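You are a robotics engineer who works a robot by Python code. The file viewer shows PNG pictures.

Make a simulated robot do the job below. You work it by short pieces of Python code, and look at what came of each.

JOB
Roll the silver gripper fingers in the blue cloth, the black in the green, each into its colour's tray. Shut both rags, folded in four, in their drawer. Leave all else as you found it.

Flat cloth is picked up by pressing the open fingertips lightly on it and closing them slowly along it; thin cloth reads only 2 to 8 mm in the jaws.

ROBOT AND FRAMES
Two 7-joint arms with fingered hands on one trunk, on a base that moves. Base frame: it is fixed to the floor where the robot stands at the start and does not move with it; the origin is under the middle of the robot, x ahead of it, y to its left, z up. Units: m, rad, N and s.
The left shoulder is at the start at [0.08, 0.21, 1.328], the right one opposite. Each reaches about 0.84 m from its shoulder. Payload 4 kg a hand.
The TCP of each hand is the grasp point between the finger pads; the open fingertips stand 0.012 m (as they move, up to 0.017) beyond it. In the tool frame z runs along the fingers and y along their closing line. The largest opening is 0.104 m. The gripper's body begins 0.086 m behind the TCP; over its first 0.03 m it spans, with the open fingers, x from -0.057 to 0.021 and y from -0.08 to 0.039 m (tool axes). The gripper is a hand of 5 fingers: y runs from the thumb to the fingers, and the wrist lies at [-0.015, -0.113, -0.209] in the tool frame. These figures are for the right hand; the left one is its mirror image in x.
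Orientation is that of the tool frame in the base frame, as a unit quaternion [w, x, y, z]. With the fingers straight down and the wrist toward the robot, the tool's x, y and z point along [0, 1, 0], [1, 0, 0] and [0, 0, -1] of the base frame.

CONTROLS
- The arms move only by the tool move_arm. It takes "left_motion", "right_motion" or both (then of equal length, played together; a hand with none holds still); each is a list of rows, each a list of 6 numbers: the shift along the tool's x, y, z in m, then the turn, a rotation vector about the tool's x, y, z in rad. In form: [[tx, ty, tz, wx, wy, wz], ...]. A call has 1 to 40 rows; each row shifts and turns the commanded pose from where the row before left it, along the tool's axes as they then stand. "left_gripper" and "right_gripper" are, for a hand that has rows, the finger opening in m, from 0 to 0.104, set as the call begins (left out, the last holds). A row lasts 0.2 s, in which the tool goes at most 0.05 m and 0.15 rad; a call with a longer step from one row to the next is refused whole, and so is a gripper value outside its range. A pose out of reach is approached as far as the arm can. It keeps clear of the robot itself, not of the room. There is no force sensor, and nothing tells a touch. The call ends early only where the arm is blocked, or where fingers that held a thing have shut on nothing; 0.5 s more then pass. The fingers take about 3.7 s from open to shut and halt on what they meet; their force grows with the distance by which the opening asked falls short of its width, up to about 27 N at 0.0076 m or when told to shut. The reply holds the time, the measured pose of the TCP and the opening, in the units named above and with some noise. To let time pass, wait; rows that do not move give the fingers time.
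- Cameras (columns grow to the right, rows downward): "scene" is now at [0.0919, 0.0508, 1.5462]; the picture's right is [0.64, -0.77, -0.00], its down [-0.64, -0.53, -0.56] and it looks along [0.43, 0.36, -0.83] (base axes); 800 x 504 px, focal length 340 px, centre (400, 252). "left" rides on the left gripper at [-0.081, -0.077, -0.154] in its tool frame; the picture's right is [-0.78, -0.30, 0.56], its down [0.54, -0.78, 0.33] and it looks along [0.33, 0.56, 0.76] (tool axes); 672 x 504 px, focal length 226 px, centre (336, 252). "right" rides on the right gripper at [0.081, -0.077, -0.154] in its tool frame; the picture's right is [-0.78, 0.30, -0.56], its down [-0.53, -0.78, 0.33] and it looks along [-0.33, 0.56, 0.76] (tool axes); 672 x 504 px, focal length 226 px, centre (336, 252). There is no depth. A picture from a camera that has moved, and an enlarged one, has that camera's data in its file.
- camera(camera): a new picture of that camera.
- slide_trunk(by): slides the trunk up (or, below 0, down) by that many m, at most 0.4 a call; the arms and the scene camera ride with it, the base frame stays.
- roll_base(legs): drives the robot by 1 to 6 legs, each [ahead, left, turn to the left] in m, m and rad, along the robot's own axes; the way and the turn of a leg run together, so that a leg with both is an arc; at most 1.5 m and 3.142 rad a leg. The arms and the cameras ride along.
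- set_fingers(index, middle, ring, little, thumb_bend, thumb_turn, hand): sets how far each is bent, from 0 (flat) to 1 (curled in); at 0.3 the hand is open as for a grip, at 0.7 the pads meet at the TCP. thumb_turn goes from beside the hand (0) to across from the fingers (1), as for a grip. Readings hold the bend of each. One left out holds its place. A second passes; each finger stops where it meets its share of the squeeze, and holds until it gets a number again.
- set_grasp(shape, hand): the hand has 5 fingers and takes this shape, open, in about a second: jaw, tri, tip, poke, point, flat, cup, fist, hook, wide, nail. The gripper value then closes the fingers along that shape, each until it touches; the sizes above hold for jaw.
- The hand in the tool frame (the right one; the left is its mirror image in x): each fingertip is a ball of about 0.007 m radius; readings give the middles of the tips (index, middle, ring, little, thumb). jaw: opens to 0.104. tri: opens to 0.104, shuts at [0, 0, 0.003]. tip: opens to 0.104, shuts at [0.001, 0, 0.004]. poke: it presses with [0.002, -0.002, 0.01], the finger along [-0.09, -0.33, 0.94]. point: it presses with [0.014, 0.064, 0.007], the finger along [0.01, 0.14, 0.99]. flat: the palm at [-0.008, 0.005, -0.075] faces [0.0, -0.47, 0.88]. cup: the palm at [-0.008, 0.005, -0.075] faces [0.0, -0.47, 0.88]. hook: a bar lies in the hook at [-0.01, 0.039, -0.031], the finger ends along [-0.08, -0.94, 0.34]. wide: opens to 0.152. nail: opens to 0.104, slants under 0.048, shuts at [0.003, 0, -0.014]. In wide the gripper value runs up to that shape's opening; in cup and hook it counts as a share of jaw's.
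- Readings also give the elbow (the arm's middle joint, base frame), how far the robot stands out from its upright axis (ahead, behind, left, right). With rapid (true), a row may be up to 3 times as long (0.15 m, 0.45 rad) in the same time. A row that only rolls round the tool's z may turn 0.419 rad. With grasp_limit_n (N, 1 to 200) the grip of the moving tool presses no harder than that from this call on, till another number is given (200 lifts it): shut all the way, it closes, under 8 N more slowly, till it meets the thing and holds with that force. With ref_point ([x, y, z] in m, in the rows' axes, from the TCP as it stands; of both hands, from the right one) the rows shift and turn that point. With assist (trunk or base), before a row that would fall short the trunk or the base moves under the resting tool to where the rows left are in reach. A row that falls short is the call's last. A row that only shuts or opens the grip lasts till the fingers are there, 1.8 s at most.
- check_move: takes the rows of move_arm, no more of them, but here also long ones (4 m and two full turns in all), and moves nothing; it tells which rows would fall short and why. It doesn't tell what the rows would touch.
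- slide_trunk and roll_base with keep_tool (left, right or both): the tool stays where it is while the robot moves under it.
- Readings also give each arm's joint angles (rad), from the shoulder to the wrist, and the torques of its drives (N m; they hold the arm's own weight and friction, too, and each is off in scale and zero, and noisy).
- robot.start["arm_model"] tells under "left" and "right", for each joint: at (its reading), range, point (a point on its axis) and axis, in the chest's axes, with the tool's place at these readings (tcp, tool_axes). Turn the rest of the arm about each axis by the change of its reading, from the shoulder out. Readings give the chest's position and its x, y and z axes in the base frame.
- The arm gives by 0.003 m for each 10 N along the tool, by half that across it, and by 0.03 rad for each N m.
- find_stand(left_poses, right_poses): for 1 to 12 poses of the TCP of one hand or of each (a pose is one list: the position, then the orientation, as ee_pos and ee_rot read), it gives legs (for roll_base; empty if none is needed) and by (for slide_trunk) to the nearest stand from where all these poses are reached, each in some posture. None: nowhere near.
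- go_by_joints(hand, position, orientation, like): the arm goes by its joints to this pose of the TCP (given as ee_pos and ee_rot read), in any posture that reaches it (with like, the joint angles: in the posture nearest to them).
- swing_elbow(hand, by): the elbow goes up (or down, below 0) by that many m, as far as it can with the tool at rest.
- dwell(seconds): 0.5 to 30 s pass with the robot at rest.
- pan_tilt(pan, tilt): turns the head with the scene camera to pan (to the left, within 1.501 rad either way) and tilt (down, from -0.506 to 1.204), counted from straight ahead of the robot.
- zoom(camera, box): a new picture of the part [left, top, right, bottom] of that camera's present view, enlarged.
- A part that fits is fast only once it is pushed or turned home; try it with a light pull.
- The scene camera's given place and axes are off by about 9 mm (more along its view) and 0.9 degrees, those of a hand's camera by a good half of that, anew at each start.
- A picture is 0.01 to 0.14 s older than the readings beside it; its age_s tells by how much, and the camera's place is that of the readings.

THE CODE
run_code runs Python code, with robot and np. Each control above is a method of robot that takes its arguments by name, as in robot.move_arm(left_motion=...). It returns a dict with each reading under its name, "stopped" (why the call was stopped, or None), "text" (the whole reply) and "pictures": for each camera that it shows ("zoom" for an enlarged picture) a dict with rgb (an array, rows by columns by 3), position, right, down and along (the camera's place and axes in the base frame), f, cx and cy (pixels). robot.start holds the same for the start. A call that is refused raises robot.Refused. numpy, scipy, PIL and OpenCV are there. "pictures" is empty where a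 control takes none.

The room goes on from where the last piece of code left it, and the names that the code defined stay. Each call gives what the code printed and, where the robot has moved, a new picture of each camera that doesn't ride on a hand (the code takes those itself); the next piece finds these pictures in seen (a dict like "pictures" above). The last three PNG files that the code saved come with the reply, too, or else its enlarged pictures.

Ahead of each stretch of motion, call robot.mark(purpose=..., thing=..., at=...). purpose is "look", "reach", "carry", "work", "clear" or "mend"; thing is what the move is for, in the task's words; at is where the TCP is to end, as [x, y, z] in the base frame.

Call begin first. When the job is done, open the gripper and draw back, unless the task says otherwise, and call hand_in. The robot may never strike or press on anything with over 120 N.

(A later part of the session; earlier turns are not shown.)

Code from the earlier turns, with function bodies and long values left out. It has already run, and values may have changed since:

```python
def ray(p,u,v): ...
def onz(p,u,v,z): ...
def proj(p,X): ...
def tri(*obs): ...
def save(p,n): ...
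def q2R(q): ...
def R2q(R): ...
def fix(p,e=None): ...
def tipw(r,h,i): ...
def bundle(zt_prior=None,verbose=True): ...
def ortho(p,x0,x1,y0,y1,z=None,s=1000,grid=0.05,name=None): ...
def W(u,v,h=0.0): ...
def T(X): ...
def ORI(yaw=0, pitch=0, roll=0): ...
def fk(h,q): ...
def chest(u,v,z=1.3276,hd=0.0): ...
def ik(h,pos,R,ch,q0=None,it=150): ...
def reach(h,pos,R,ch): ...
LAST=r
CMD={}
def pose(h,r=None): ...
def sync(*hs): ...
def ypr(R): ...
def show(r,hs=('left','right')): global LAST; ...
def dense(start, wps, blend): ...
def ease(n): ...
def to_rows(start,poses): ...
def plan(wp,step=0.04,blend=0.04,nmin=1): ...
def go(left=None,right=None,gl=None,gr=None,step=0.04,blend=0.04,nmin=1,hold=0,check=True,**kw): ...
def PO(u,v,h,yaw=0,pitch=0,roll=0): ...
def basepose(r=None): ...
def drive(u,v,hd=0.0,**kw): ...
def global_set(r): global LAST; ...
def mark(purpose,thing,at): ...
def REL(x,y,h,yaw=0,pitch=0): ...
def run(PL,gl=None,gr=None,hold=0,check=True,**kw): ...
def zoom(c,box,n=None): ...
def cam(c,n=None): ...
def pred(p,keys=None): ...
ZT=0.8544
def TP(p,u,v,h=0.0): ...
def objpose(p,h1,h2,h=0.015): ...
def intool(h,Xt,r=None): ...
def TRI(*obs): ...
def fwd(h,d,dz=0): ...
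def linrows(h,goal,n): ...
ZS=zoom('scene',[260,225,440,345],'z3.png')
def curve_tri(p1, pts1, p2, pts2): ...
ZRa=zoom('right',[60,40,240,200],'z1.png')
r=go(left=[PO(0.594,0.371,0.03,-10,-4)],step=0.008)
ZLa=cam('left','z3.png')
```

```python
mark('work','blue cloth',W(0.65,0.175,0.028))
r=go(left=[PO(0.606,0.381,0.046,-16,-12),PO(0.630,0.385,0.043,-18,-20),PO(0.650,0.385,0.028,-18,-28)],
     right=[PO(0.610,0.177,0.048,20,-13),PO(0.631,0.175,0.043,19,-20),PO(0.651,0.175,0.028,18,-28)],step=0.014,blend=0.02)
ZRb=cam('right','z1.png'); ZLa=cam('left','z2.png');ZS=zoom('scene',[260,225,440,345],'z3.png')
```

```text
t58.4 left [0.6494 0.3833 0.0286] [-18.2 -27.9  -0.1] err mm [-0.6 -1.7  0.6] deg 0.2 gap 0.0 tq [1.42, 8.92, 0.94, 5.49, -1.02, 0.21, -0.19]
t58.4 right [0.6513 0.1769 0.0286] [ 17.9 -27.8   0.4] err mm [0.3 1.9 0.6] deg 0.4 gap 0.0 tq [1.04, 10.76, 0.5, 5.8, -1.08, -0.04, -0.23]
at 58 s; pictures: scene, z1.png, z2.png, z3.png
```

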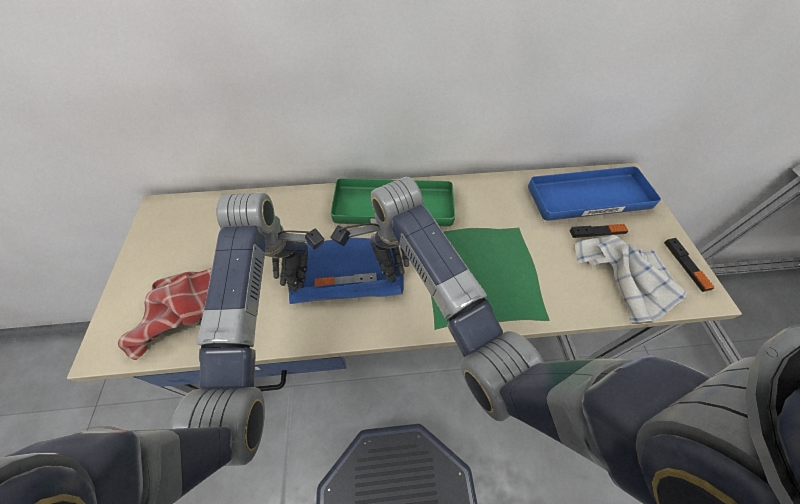

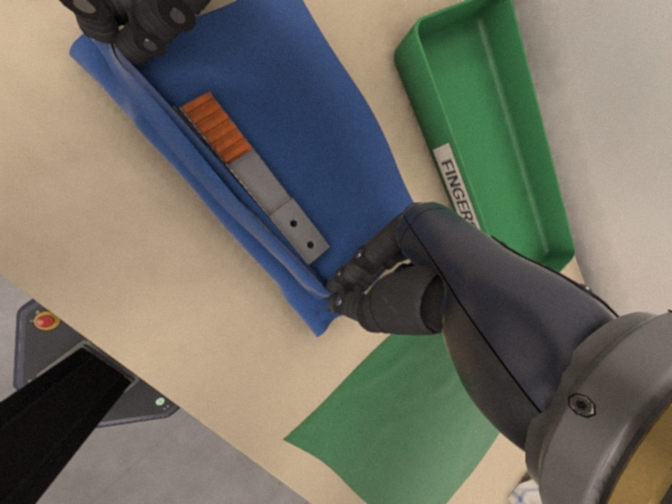

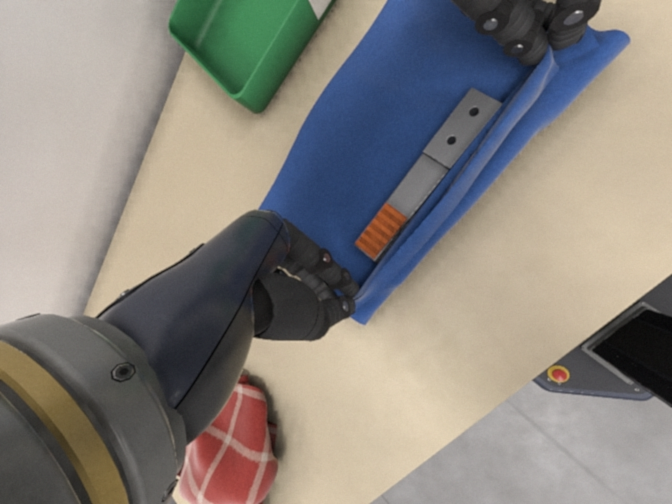

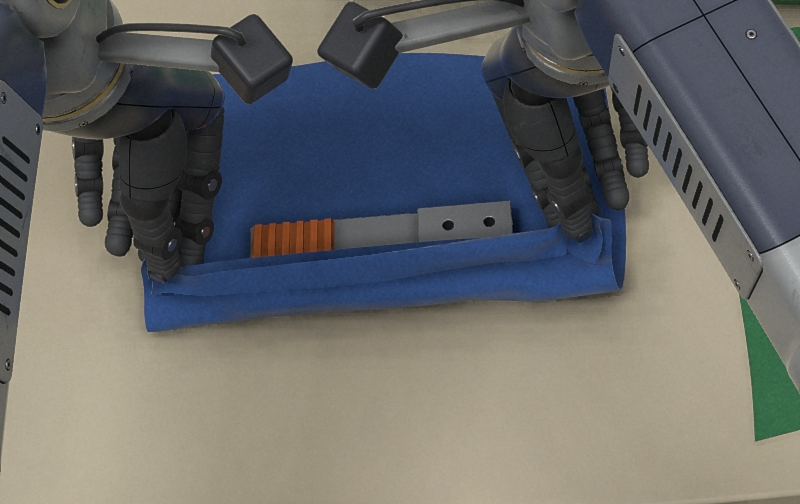

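```python
print('far obj holes',TRI((ZS,447,225),(ZRb,294,223),(ZLa,452,141)),TRI((ZS,489,221),(ZRb,310,244),(ZLa,474,112)))
print('fold ends',TRI((ZS,148,331),(ZRb,72,50)),TRI((ZS,622,290),(ZLa,628,38)))
print('fold mid',[TP(ZS,u,v,0.012) for u,v in ((250,318),(380,303),(500,299))])
print('ridge',[TP(ZS,u,v,0.024) for u,v in ((250,258),(380,248),(500,236))])
print('hem',[TP(ZS,u,v,0.024) for u,v in ((250,292),(380,277),(500,262))])
print('far edge',[TP(ZS,u,v,0.0) for u,v in ((310,63),(420,54))], TP(ZRb,300,0))
Za=zoom('right',[60,20,360,340],'z1.png'); Zb=zoom('left',[440,0,640,180],'z2.png')
```

```text
far obj holes (array([0.6604, 0.2409, 0.014 ]), [[1.5, -1.8], [-0.4, 0.2], [-0.2, 1.5]]) (array([0.6605, 0.2189, 0.0143]), [[0.5, -1.6], [0.6, 0.5], [-0.0, 2.2]])
fold ends (array([0.6205, 0.4016, 0.0004]), [[-2.7, -2.4], [1.2, 4.1]]) (array([0.6154, 0.1506, 0.0125]), [[2.7, -4.8], [-0.4, 5.9]])
fold mid [array([0.6155, 0.3449, 0.012 ]), array([0.6176, 0.2781, 0.012 ]), array([0.6139, 0.216 , 0.012 ])]
ridge [array([0.644 , 0.3436, 0.024 ]), array([0.6434, 0.2763, 0.024 ]), array([0.6445, 0.2135, 0.024 ])]
hem [array([0.6243, 0.3428, 0.024 ]), array([0.6265, 0.2765, 0.024 ]), array([0.6292, 0.2144, 0.024 ])]
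far edge [array([0.7836, 0.3188, 0.    ]), array([0.784 , 0.2543, 0.    ])] [0.78   0.3756 0.    ]
at 58 s; pictures: z1.png, z2.png
```

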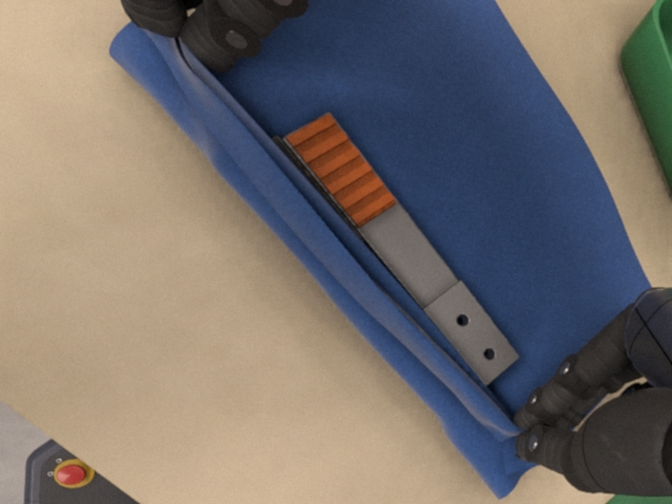

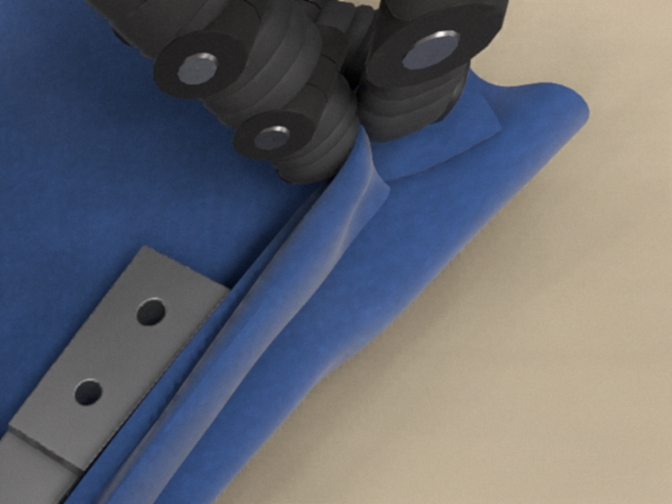

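```python
r=go(left=[PO(0.653,0.381,0.028,-18,-28)],right=[PO(0.654,0.179,0.028,18,-28)],gl=0.03,gr=0.03,nmin=5)
Za=zoom('right',[60,20,360,340],'z1.png'); Zb=zoom('left',[340,0,640,340],'z2.png');ZS=zoom('scene',[260,225,440,345],'z3.png')
```

```text
t60.6 left [0.6526 0.3814 0.0277] [-18.2 -27.9   0.1] err mm [-0.4  0.4 -0.3] deg 0.3 gap 0.0294 tq [-0.18, 9.43, 0.21, 5.6, 0.08, 0.26, 0.0]
t60.6 right [0.6546 0.1796 0.0281] [ 18.  -27.6   0.1] err mm [0.6 0.6 0.1] deg 0.4 gap 0.029 tq [-0.58, 12.05, 0.04, 6.04, -0.04, 0.21, -0.04]
at 61 s; pictures: scene, z1.png, z2.png, z3.png
```

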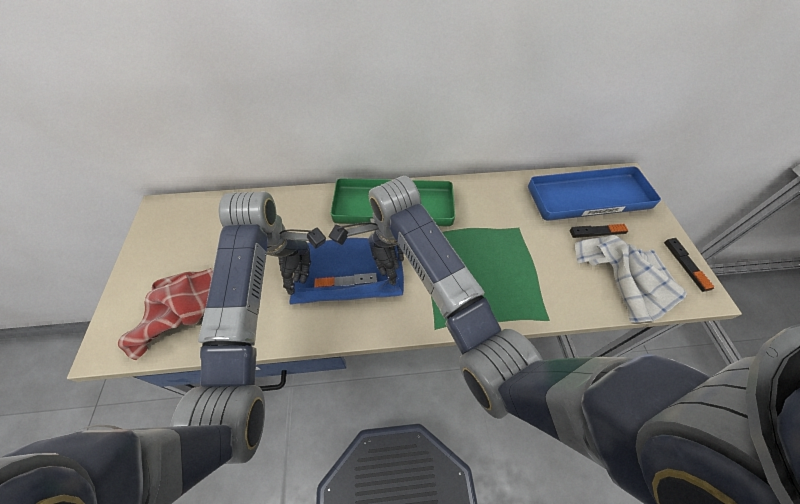

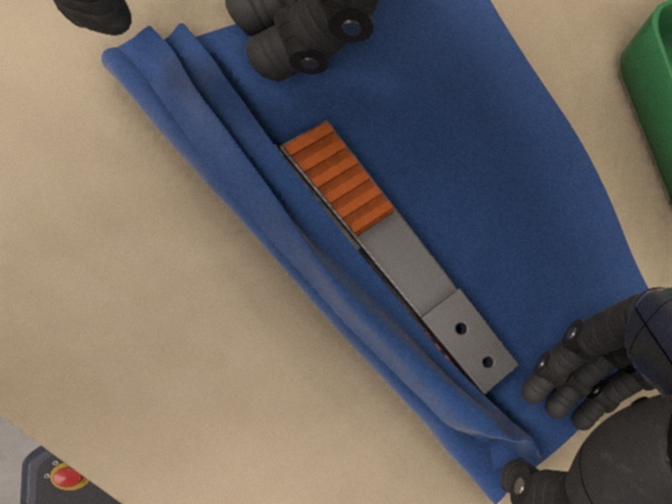

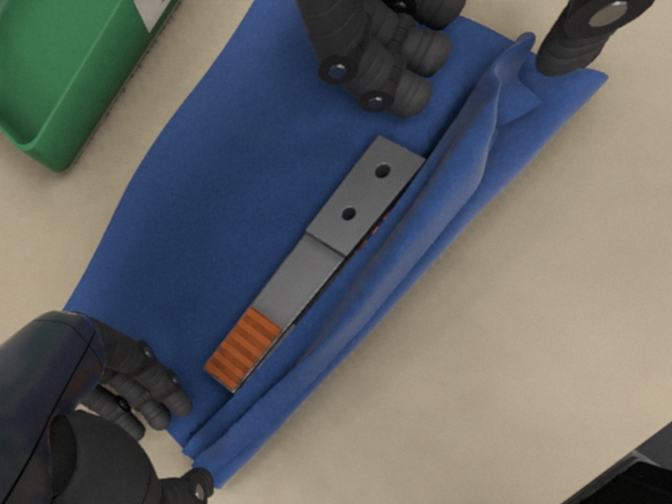

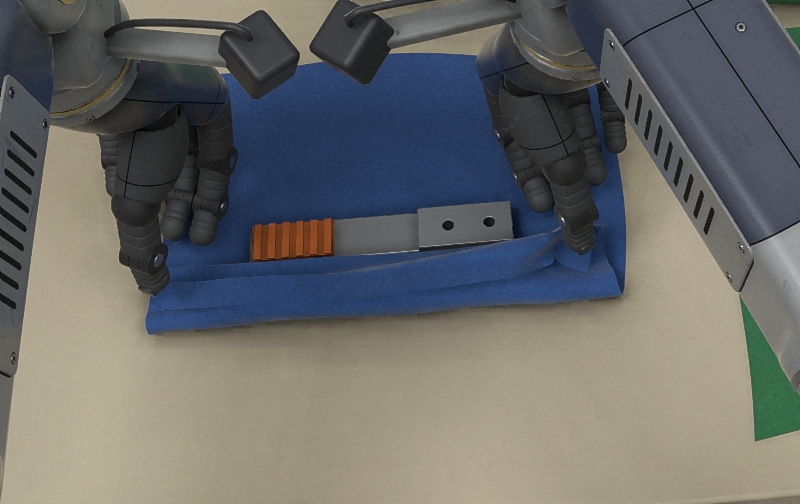

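```python
Za=zoom('right',[90,10,210,130],'z1.png'); Zb=zoom('left',[510,0,630,120],'z2.png');ZS=zoom('scene',[283,262,413,322],'z3.png')
```

```text
at 61 s; pictures: z1.png, z2.png, z3.png
```

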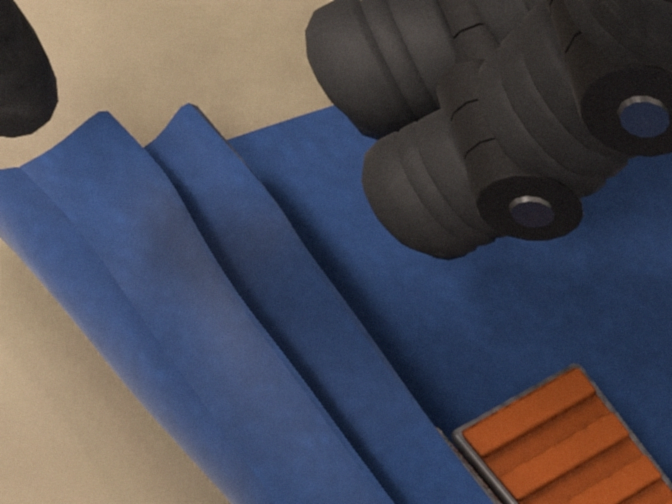

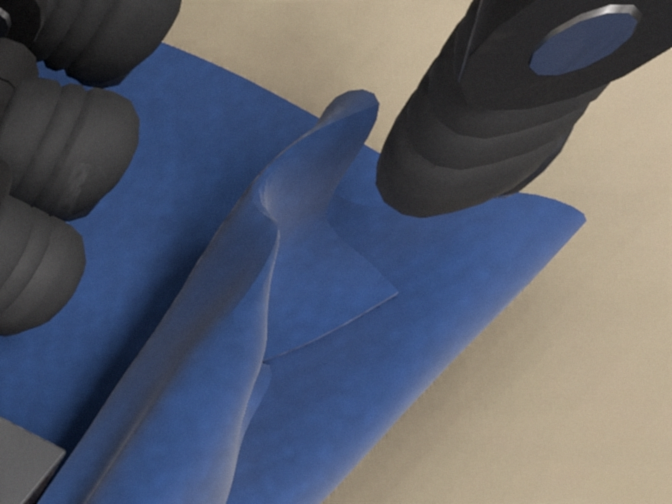

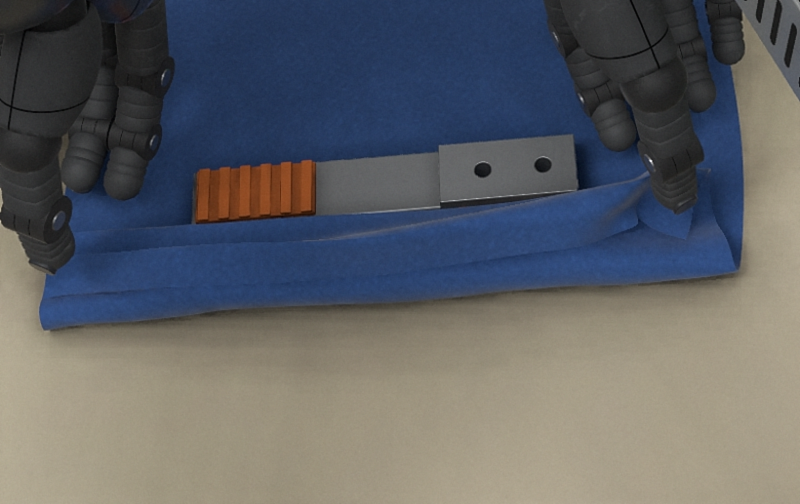

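```python
mark('mend','blue cloth',W(0.70,0.276,0.027))
r=go(left=[PO(0.668,0.383,0.055,-18,-22),PO(0.70,0.46,0.085,-20,0)],
     right=[PO(0.665,0.179,0.058,25,-20),PO(0.61,0.25,0.07,75,-2),PO(0.594,0.276,0.06,90,1.5),PO(0.594,0.276,0.033,90,1.5)],gl=0.045,gr=0.085,step=0.04,blend=0.04)
print(r['right_fingertips'])
Zb=cam('left','z2.png');Za=cam('right','z1.png')
```

```text
t64.6 left [0.699  0.4592 0.0854] [-20.2  -0.    0. ] err mm [-1.  -0.8  0.4] deg 0.2 gap 0.0437 tq [0.28, 9.03, 0.13, 5.39, 0.53, 0.59, -0.01]
t64.6 right [0.595  0.2763 0.0331] [89.9  1.4  0. ] err mm [1.  0.3 0.1] deg 0.2 gap 0.0868 tq [-0.34, 9.89, 0.55, 5.98, 0.8, 0.36, -0.05]
[[0.0055, 0.0485, 0.0041], [-0.0117, 0.0487, 0.0044], [-0.0271, 0.0497, -0.0007], [-0.0424, 0.0491, -0.0152], [-0.0004, -0.0513, 0.0032]]
at 65 s; pictures: scene, z2.png, z1.png
```

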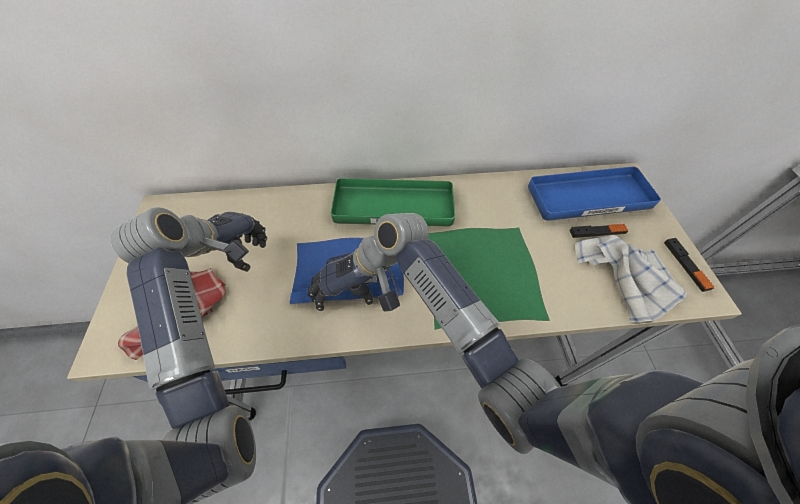

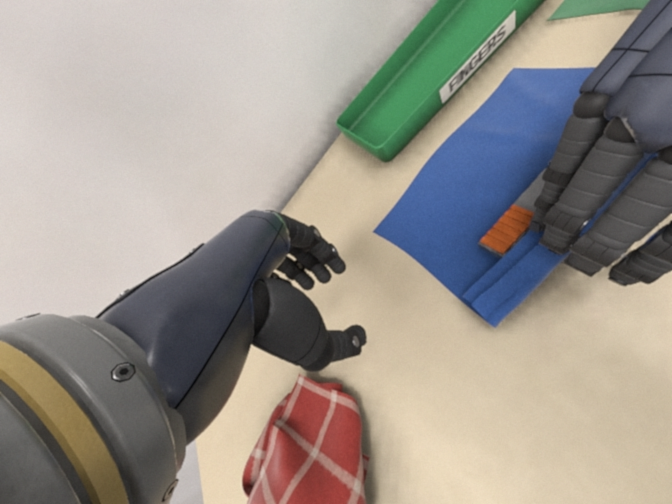

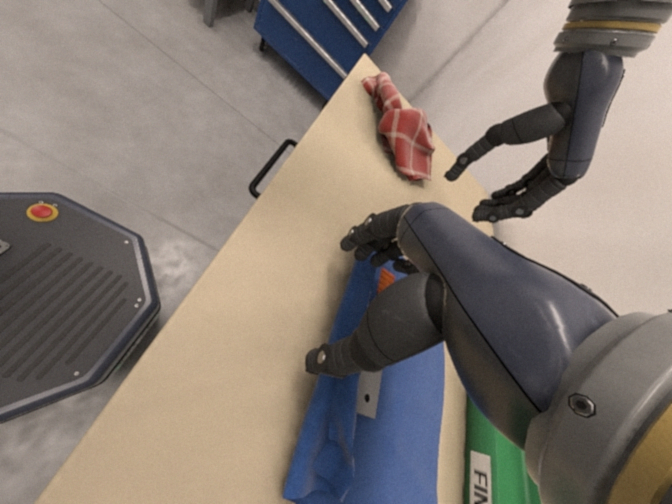

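```python
r=go(right=[PO(0.603,0.276,0.0265,90,1.0),PO(0.648,0.276,0.0265,90,1.0)],step=0.012,blend=0.004)
Zb=zoom('left',[420,130,660,340],'z2.png');Za=zoom('right',[240,220,480,504],'z1.png');ZS=zoom('scene',[260,225,440,345],'z3.png')
```

```text
t66.5 right [0.649  0.2767 0.027 ] [89.9  0.9  0.2] err mm [1.  0.7 0.5] deg 0.2 gap 0.0868 tq [-0.65, 11.37, 0.57, 6.24, 0.76, 0.26, -0.03]
at 66 s; pictures: scene, z2.png, z1.png, z3.png
```

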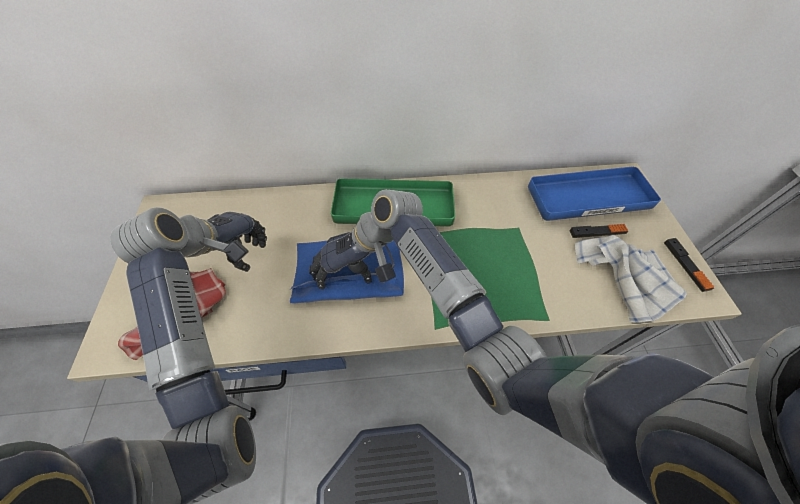

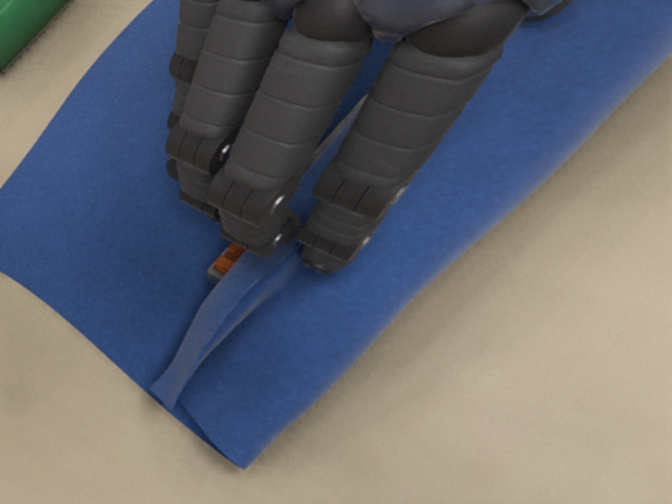

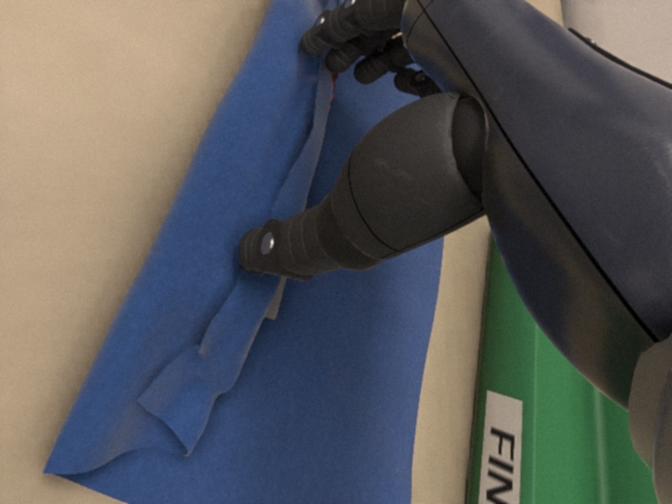

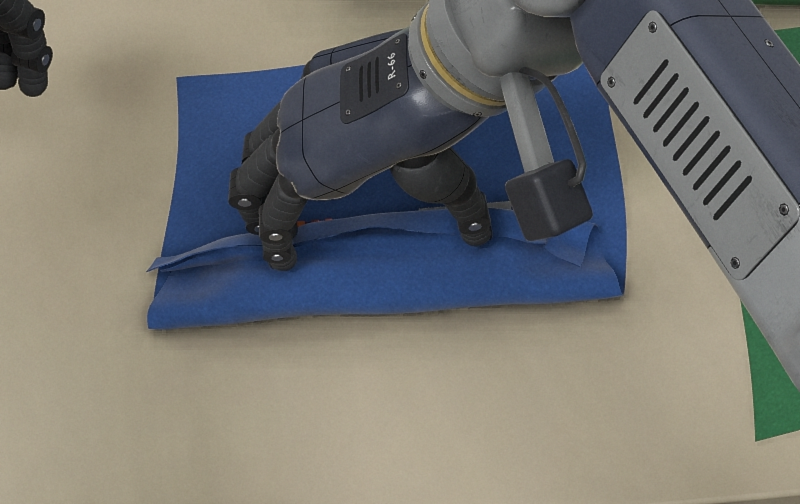

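```python
r=go(right=[PO(0.682,0.276,0.026,90,1.0),PO(0.700,0.276,0.020,90,1.0)],step=0.012,blend=0.01)
Zb=zoom('left',[400,110,640,340],'z2.png');Za=zoom('right',[200,220,440,504],'z1.png');ZS=zoom('scene',[260,225,440,345],'z3.png')
```

```text
t68.3 right [0.701  0.2765 0.0201] [89.9  0.9  0.2] err mm [1.  0.5 0.1] deg 0.2 gap 0.0868 tq [-0.11, 14.16, 0.68, 5.86, 0.83, 0.18, -0.1]
at 68 s; pictures: scene, z2.png, z1.png, z3.png
```

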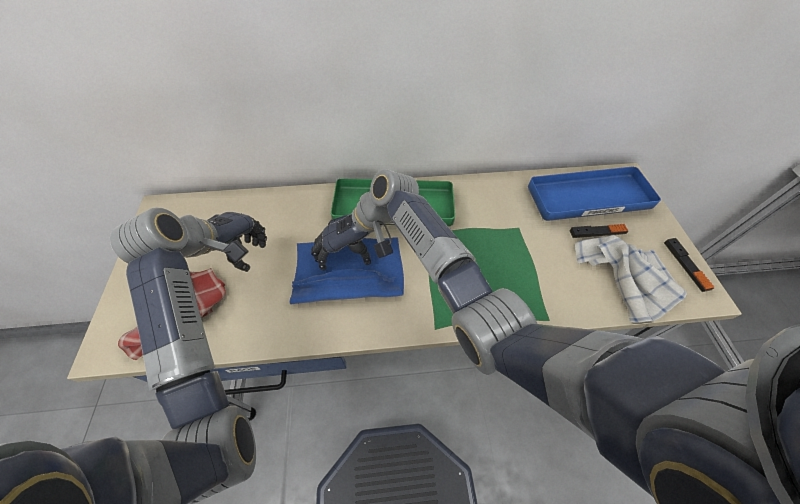

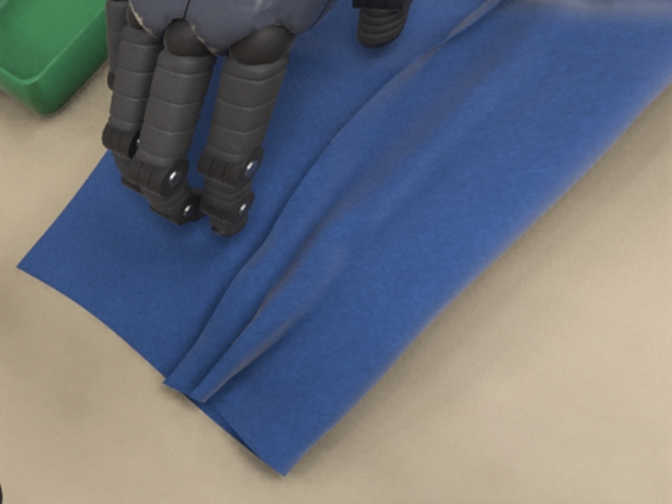

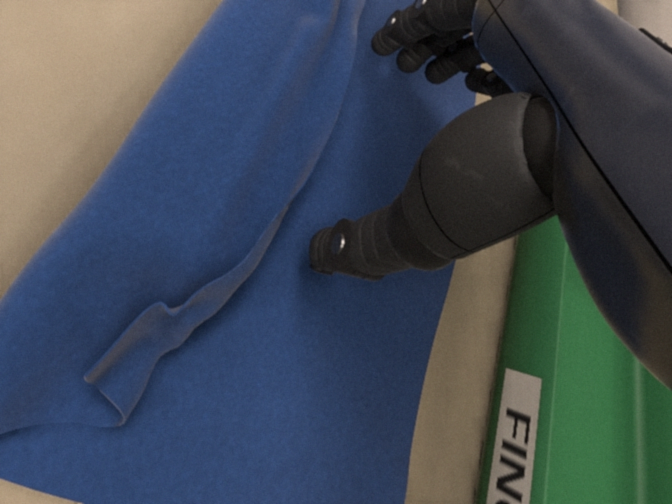

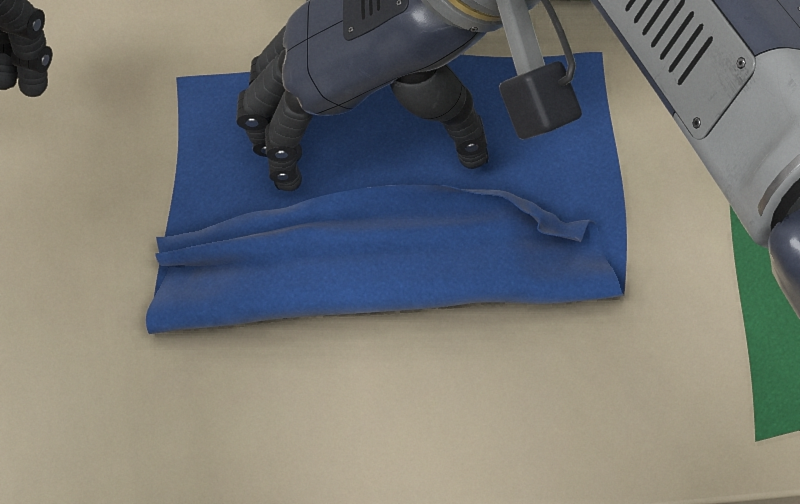

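```python
print([TP(ZS,u,v) for u,v in ((177,77),(230,74),(570,54),(602,52),(617,130),(172,160))], [TP(ZS,u,v,.003) for u,v in ((280,208),(400,185),(480,190))],[TP(ZS,u,v,.008) for u,v in ((250,321),(400,309),(520,301))])
mark('reach','blue cloth',W(0.743,0.17,0.008))
r=go(left=[PO(0.735,0.40,0.07,-15,1),PO(0.746,0.372,0.045,-12,1.2),PO(0.746,0.372,0.014,-12,1.2)],
     right=[PO(0.703,0.27,0.05,85,1),PO(0.73,0.185,0.07,25,1.5),PO(0.743,0.170,0.05,12,1.5),PO(0.743,0.170,0.014,12,1.5)],gl=0.04,gr=0.04,step=0.035,blend=0.03)
print(r['left_fingertips'],r['right_fingertips'])
Za=cam('right','z1.png');Zb=cam('left','z2.png')
```

```text
[array([0.781 , 0.3963, 0.    ]), array([0.7803, 0.3656, 0.    ]), array([0.7758, 0.1663, 0.    ]), array([0.7755, 0.1473, 0.    ]), array([0.72  , 0.1441, 0.    ]), array([ 0.7238,  0.3953, -0.    ])] [array([0.6851, 0.3335, 0.003 ]), array([0.6935, 0.2678, 0.003 ]), array([0.686 , 0.2238, 0.003 ])] [array([0.6159, 0.3461, 0.008 ]), array([0.6153, 0.2687, 0.008 ]), array([0.6139, 0.2061, 0.008 ])]
t72.0 left [0.7454 0.3706 0.0149] [-11.9   1.1  -0.1] err mm [-0.6 -1.4  0.9] deg 0.1 gap 0.0403 tq [-0.35, 9.41, -0.18, 5.9, 0.09, 0.94, 0.08]
t72.0 right [0.7433 0.17   0.0141] [12.   1.6 -0.1] err mm [0.3 0.  0.1] deg 0.2 gap 0.0403 tq [-0.63, 10.39, -0.28, 6.82, -0.2, 0.92, -0.03]
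[[-0.0057, 0.0265, 0.0039], [0.0107, 0.0269, 0.0037], [0.0272, 0.028, 0.0003], [0.0434, 0.0299, -0.0114], [0.0006, -0.0286, 0.0029]] [[0.0057, 0.0262, 0.0046], [-0.0113, 0.0274, 0.0036], [-0.0275, 0.0279, 0.0008], [-0.0422, 0.0294, -0.0126], [-0.0001, -0.0283, 0.0027]]
at 72 s; pictures: scene, z1.png, z2.png
```

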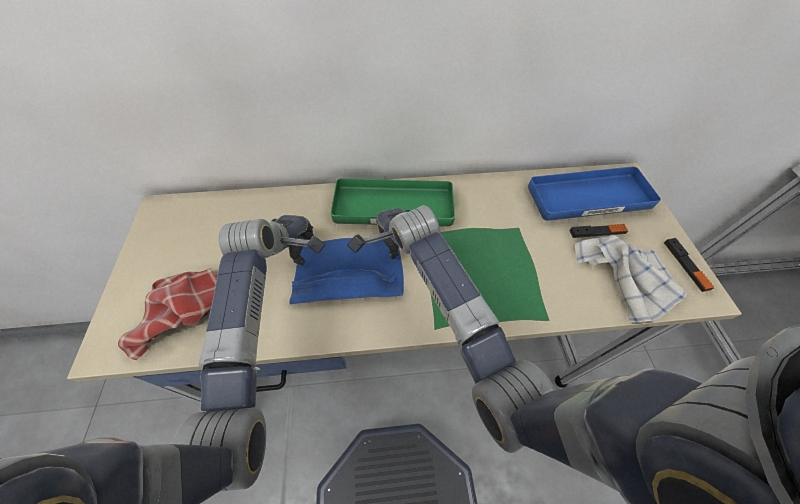

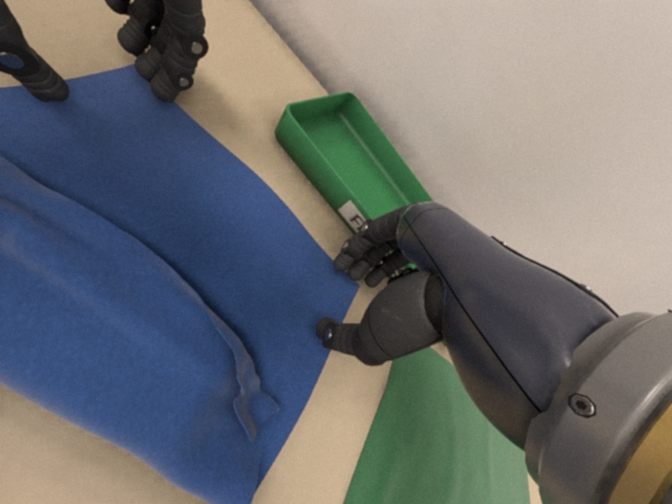

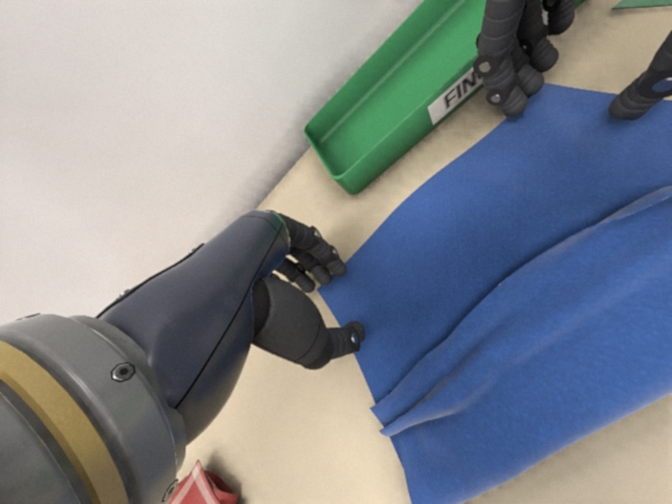

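```python
def touch(goals,h0,hmin,dh=0.0008,thr=0.4):
    # goals: hand -> pose (height is replaced); goes down to h0, then on in small steps until the elbow torque shows a light touch
    base={h:LAST[h+'_joint torques'][3] for h in goals}; hh={h:(h0[h] if isinstance(h0,dict) else h0) for h in goals}; todo=list(goals)
    while todo:
        wp={}
        for h in todo:
            p=goals[h][0].copy(); p[2]=ZT+hh[h]; wp[h]=[(p,goals[h][1])]
        r=run(plan(wp,step=0.006),check=False)
        for h in list(todo):
            if base[h]-r[h+'_joint torques'][3]>thr or hh[h]-dh<hmin: todo.remove(h)
            else: hh[h]-=dh
    return r
r=touch({'left':PO(0.746,0.3725,0,-12,1.2),'right':PO(0.7425,0.170,0,12,1.5)},{'left':0.0075,'right':0.008},0.006)
mark('work','blue cloth',W(0.625,0.17,0.03))
r=run({h:linrows(h,fwd(h,-0.016,0.0003),7) for h in ('left','right')},gl=0.0,gr=0.0,hold=2)
print(r['left_fingertips'],r['right_fingertips'])
Za=cam('right','z1.png')
r=go(left=[PO(0.724,0.376,0.04,-12,5)],right=[PO(0.721,0.167,0.04,12,5)],step=0.012)
print(r['left_fingertips'],r['right_fingertips'])
Za=cam('right','z2.png');Zb=cam('left','z3.png')
```

```text
t72.6 left [0.7456 0.3713 0.0087] [-11.9   1.1  -0.1] err mm [-0.4 -1.2  1.2] deg 0.1 gap 0.0403 tq [0.11, 8.71, 0.2, 5.71, 0.26, 0.91, -0.02]
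t72.6 right [0.7434 0.1702 0.0087] [12.   1.7 -0. ] err mm [0.9 0.2 0.7] deg 0.2 gap 0.0403 tq [-0.29, 10.33, -0.13, 6.52, -0.1, 0.7, -0.1]
t73.3 left [0.7453 0.3719 0.008 ] [-11.9   1.1  -0.1] err mm [-0.7 -0.6  1.3] deg 0.1 gap 0.0403 tq [-0.62, 8.47, -0.09, 5.47, 0.06, 0.86, 0.05]
t73.3 right [0.7433 0.1699 0.0085] [12.   1.6 -0. ] err mm [ 0.8 -0.1  1.3] deg 0.1 gap 0.0403 tq [-0.13, 9.81, 0.03, 5.2, -0.14, 0.53, -0.13]
t75.6 left [0.7295 0.3747 0.0085] [-11.9   1.1  -0.1] err mm [-0.8 -1.1  1.5] deg 0.1 gap 0.0 tq [-0.08, 8.5, -0.07, 5.43, 0.11, 0.78, 0.0]
t75.6 right [0.7276 0.1669 0.0089] [12.   1.7 -0. ] err mm [0.8 0.2 1.4] deg 0.2 gap 0.0 tq [0.31, 8.33, 0.15, 5.52, -0.2, 0.38, -0.16]
[[-0.0061, 0.0043, 0.0046], [0.0102, 0.0, 0.0054], [0.0273, -0.0002, 0.0001], [0.0436, 0.0018, -0.0117], [-0.0001, -0.0064, 0.0044]] [[0.0076, 0.0036, 0.004], [-0.0112, 0.0012, 0.0049], [-0.0268, -0.0013, 0.0006], [-0.0431, 0.002, -0.0118], [0.0002, -0.0058, 0.0054]]
t77.4 left [0.7234 0.375  0.0407] [-11.9   5.2  -0.1] err mm [-0.6 -1.   0.7] deg 0.2 gap 0.0 tq [-0.27, 7.72, -0.08, 6.16, 0.15, 0.97, -0.02]
t77.4 right [0.7218 0.1671 0.0402] [11.8  4.9  0.1] err mm [0.8 0.1 0.2] deg 0.3 gap 0.0 tq [-0.55, 9.43, -0.12, 6.46, -0.16, 0.92, -0.06]
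[[-0.0068, 0.0015, 0.004], [0.0114, 0.0022, 0.0029], [0.0276, 0.0019, 0.0002], [0.0421, 0.0052, -0.0118], [0.001, -0.0067, 0.0031]] [[0.0056, 0.0052, 0.0049], [-0.0107, 0.0028, 0.0029], [-0.0274, 0.0031, 0.0], [-0.0434, 0.0059, -0.0117], [0.0001, -0.0052, 0.0023]]
at 78 s; pictures: scene, z1.png, z2.png, z3.png
```

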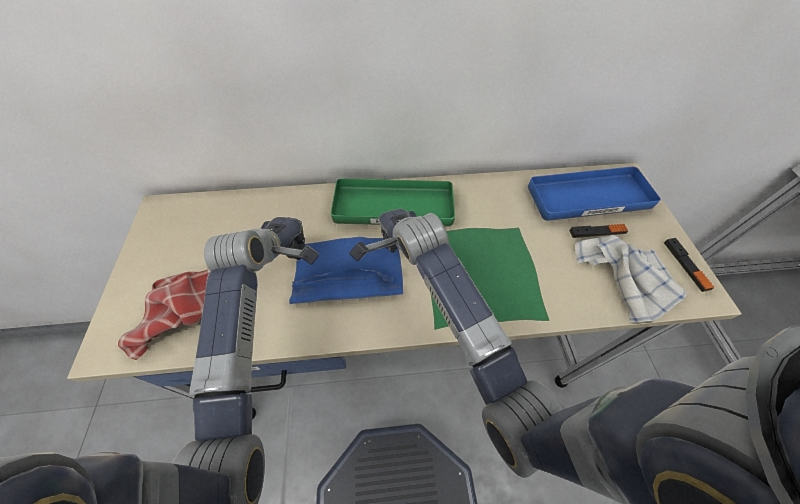

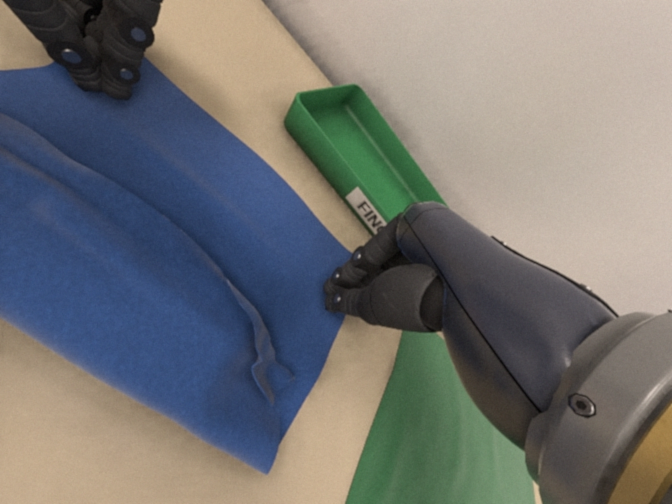

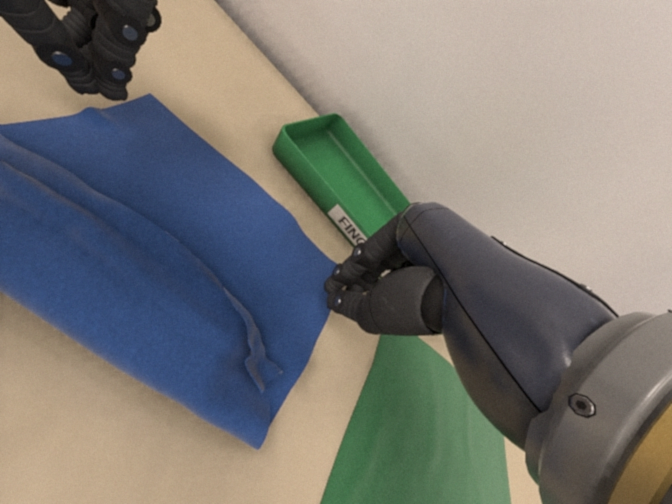

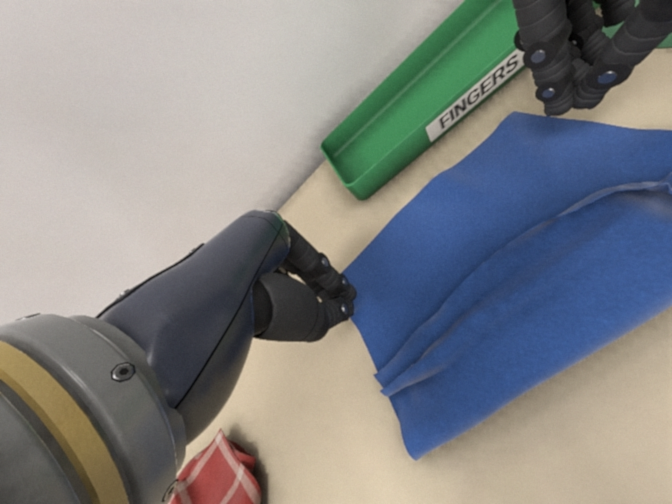

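```python
Za=zoom('right',[40,20,360,340],'z1.png');Zb=zoom('left',[320,60,672,400],'z2.png')
print('FL',TP(Za,174,118),'FR',TP(Zb,374,100))
```

```text
FL [0.7466 0.4023 0.    ] FR [0.8018 0.1777 0.    ]
at 80 s; pictures: z1.png, z2.png
```

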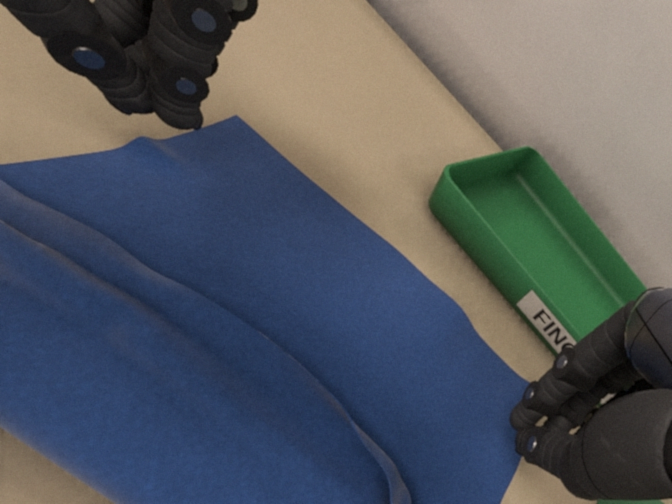

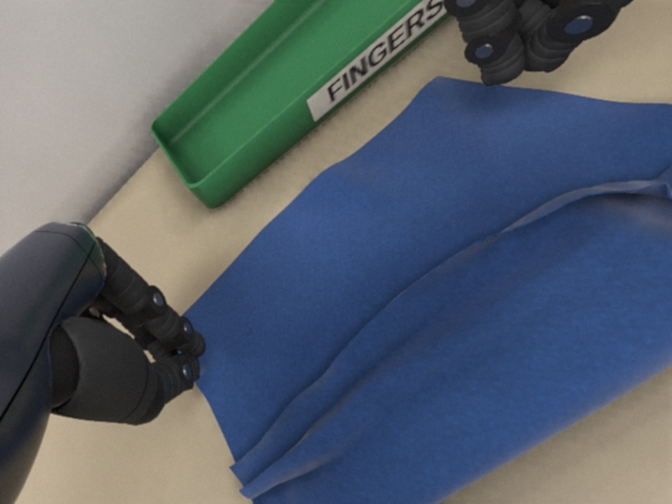

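```python
print('FL',TP(Za,237,116),'FR',TP(Zb,438,76),TP(Zb,530,90))
mark('mend','blue cloth',W(0.742,0.17,0.007))
r=go(left=[PO(0.741,0.372,0.016,-12,-0.3)],right=[PO(0.739,0.169,0.016,12,0.0)],gl=0.044,gr=0.044,nmin=8,grasp_limit_n=14)
r=go(left=[PO(0.741,0.372,0.0062,-12,-0.3)],right=[PO(0.739,0.169,0.0067,12,0.0)],step=0.005)
print(r['left_fingertips'],r['right_fingertips'])
Za=zoom('right',[0,0,200,150],'z1.png');Zb=zoom('left',[472,0,672,150],'z2.png')
```

```text
FL [0.776  0.3979 0.    ] FR [0.7786 0.1514 0.    ] [0.729  0.1489 0.    ]
t81.6 left [0.7402 0.3713 0.0164] [-11.9  -0.5   0.1] err mm [-0.8 -0.7  0.4] deg 0.2 gap 0.043 tq [-0.37, 8.65, 0.03, 6.3, 0.11, 0.81, 0.09]
t81.6 right [0.7396 0.1688 0.0161] [12.  -0.1  0.2] err mm [ 0.6 -0.2  0.1] deg 0.2 gap 0.0437 tq [-0.68, 10.44, -0.17, 6.71, -0.16, 0.79, -0.01]
t82.7 left [0.7404 0.3711 0.0079] [-11.9  -0.3   0.1] err mm [-0.6 -0.9  1.7] deg 0.2 gap 0.043 tq [0.02, 8.12, 0.05, 5.15, 0.03, 0.55, 0.02]
t82.7 right [0.7393 0.169  0.0076] [12.   0.   0.2] err mm [ 0.3 -0.   0.9] deg 0.2 gap 0.0441 tq [-0.6, 10.54, -0.18, 5.83, -0.11, 0.7, -0.06]
[[-0.0061, 0.0287, 0.0043], [0.0111, 0.0288, 0.004], [0.0259, 0.029, 0.0], [0.0415, 0.0315, -0.0131], [-0.0006, -0.0302, 0.003]] [[0.0062, 0.0294, 0.0038], [-0.0108, 0.0288, 0.0045], [-0.0272, 0.0285, -0.0001], [-0.0429, 0.0316, -0.012], [-0.0017, -0.0302, 0.0033]]
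at 83 s; pictures: scene, z1.png, z2.png
```

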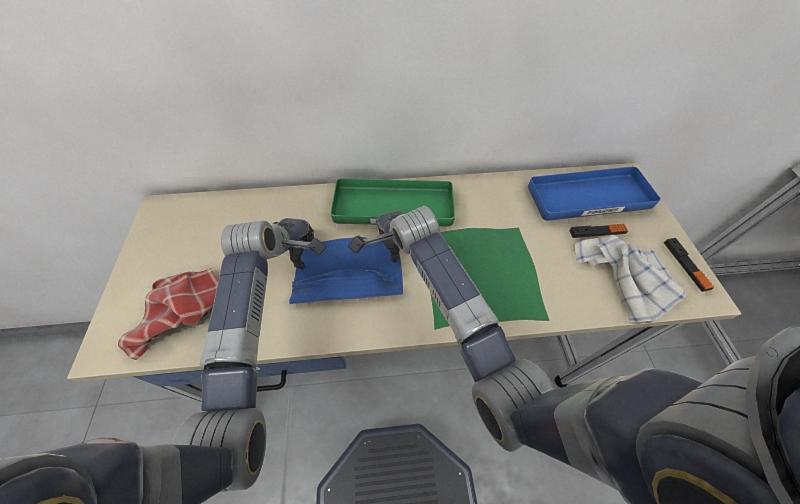

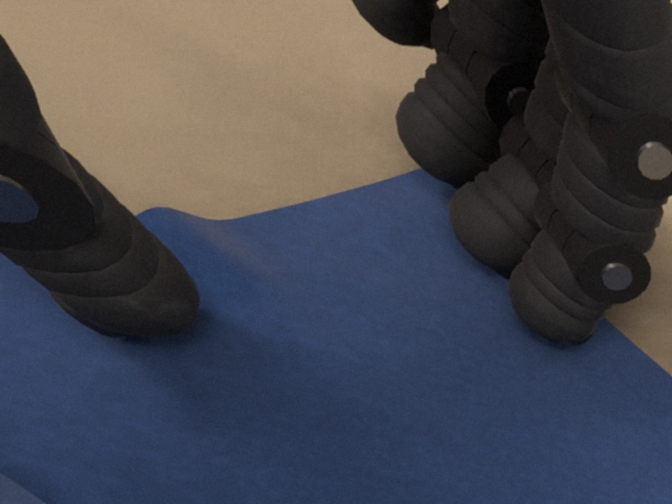

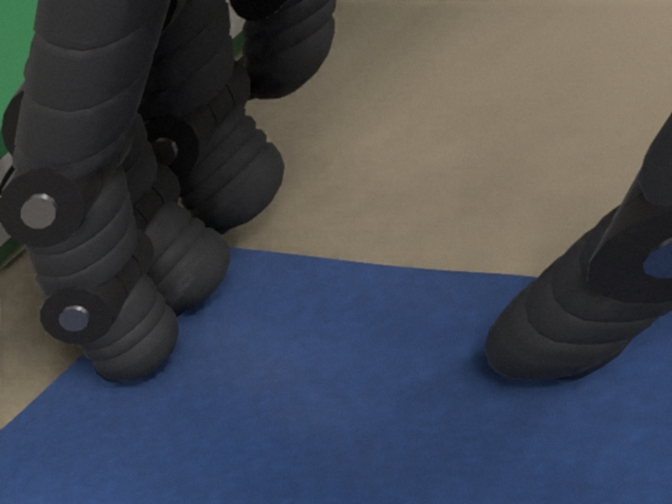

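```python
r=run({h:linrows(h,fwd(h,-0.006,-0.0003),6) for h in ('left','right')},gl=0.024,gr=0.024,grasp_limit_n=7)
print(r['left_fingertips'],r['right_fingertips'])
Za=zoom('right',[0,0,200,150],'z1.png');Zb=zoom('left',[472,0,672,150],'z2.png')
```

```text
t84.3 left [0.7343 0.3718 0.0068] [-11.9  -0.4   0.1] err mm [-0.8 -1.4  0.9] deg 0.1 gap 0.0185 tq [-0.08, 8.17, 0.18, 5.0, 0.06, 0.45, 0.0]
t84.3 right [0.7336 0.1676 0.0076] [12.  -0.1  0.1] err mm [ 0.5 -0.2  1.2] deg 0.1 gap 0.0196 tq [0.08, 10.07, 0.07, 6.65, -0.07, 0.72, -0.12]
[[-0.0051, 0.0128, 0.0038], [0.0117, 0.0163, 0.003], [0.0263, 0.0112, 0.0], [0.043, 0.0128, -0.0117], [0.001, -0.0142, 0.0017]] [[0.0058, 0.0163, 0.0039], [-0.0105, 0.015, 0.0027], [-0.027, 0.0119, 0.0001], [-0.0418, 0.0141, -0.0122], [0.0005, -0.0151, 0.0021]]
at 85 s; pictures: scene, z1.png, z2.png
```

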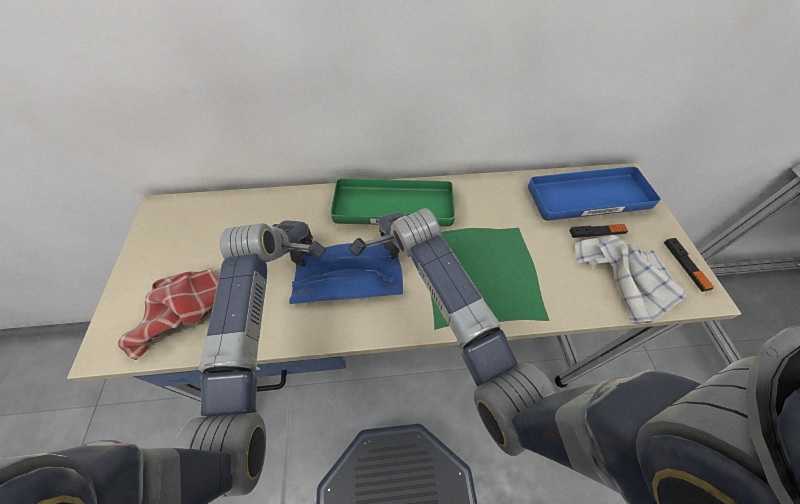

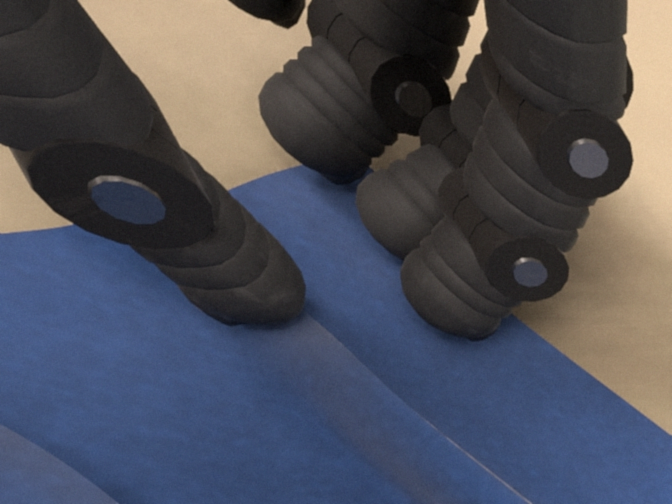

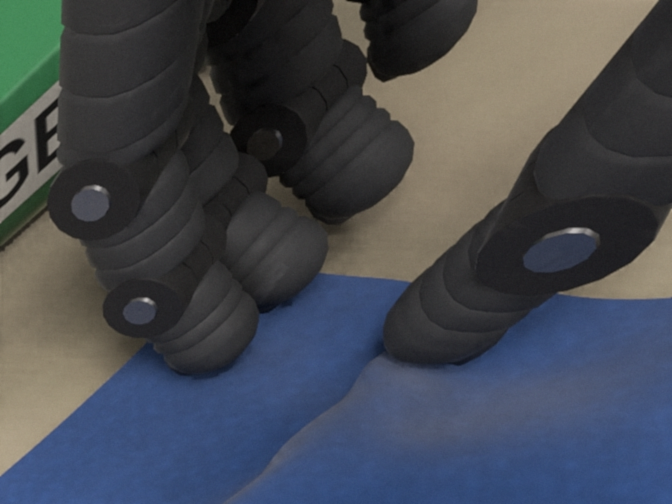

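```python
def cur(h):
    p,R=CMD[h]; return list(T(p))+list(ypr(R))
def mod(h,du=0,dv=0,dh=0,dyaw=0,dpitch=0,droll=0):
    c=cur(h); return PO(c[0]+du,c[1]+dv,c[2]+dh,c[3]+dyaw,c[4]+dpitch,c[5]+droll)
r=go(left=[mod('left',dh=-0.0007,dpitch=3.5)],right=[mod('right',dh=-0.0012,dpitch=3.2)],nmin=2)
r=run({h:linrows(h,fwd(h,-0.003,0.0),6) for h in ('left','right')},gl=0.0,gr=0.0,grasp_limit_n=7,hold=2)
print(r['left_fingertips'],r['right_fingertips'])
Za=zoom('right',[0,0,200,150],'z1.png');Zb=zoom('left',[472,0,672,150],'z2.png')
```

```text
t85.9 left [0.7343 0.3721 0.0078] [-11.9   3.3  -0.1] err mm [-0.8 -1.1  2.6] deg 0.2 gap 0.0238 tq [0.03, 7.02, -0.05, 4.53, 0.04, 0.37, -0.02]
t85.9 right [0.7338 0.1678 0.0082] [11.9  3.2  0.2] err mm [0.6 0.1 3. ] deg 0.2 gap 0.0178 tq [-0.19, 8.42, 0.03, 4.82, -0.13, 0.38, -0.12]
t89.5 left [0.7323 0.372  0.0084] [-11.9   3.3  -0.1] err mm [ 0.1 -1.8  3.2] deg 0.2 gap 0.0 tq [0.19, 5.92, 0.35, 4.31, -0.19, 0.36, -0.08]
t89.5 right [0.7312 0.1673 0.0082] [11.9  3.3  0.3] err mm [1.  0.1 3. ] deg 0.3 gap 0.0 tq [0.0, 7.54, 0.14, 4.93, -0.32, 0.23, -0.15]
[[-0.007, 0.0017, 0.0042], [0.0109, -0.0004, 0.0041], [0.0277, 0.0, 0.0], [0.0441, 0.0006, -0.0123], [0.0015, -0.0042, 0.0037]] [[0.005, 0.001, 0.0034], [-0.0109, -0.0006, 0.0034], [-0.0269, -0.0006, -0.0003], [-0.0423, 0.0022, -0.0109], [-0.0011, -0.0064, 0.0034]]
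at 90 s; pictures: scene, z1.png, z2.png
```

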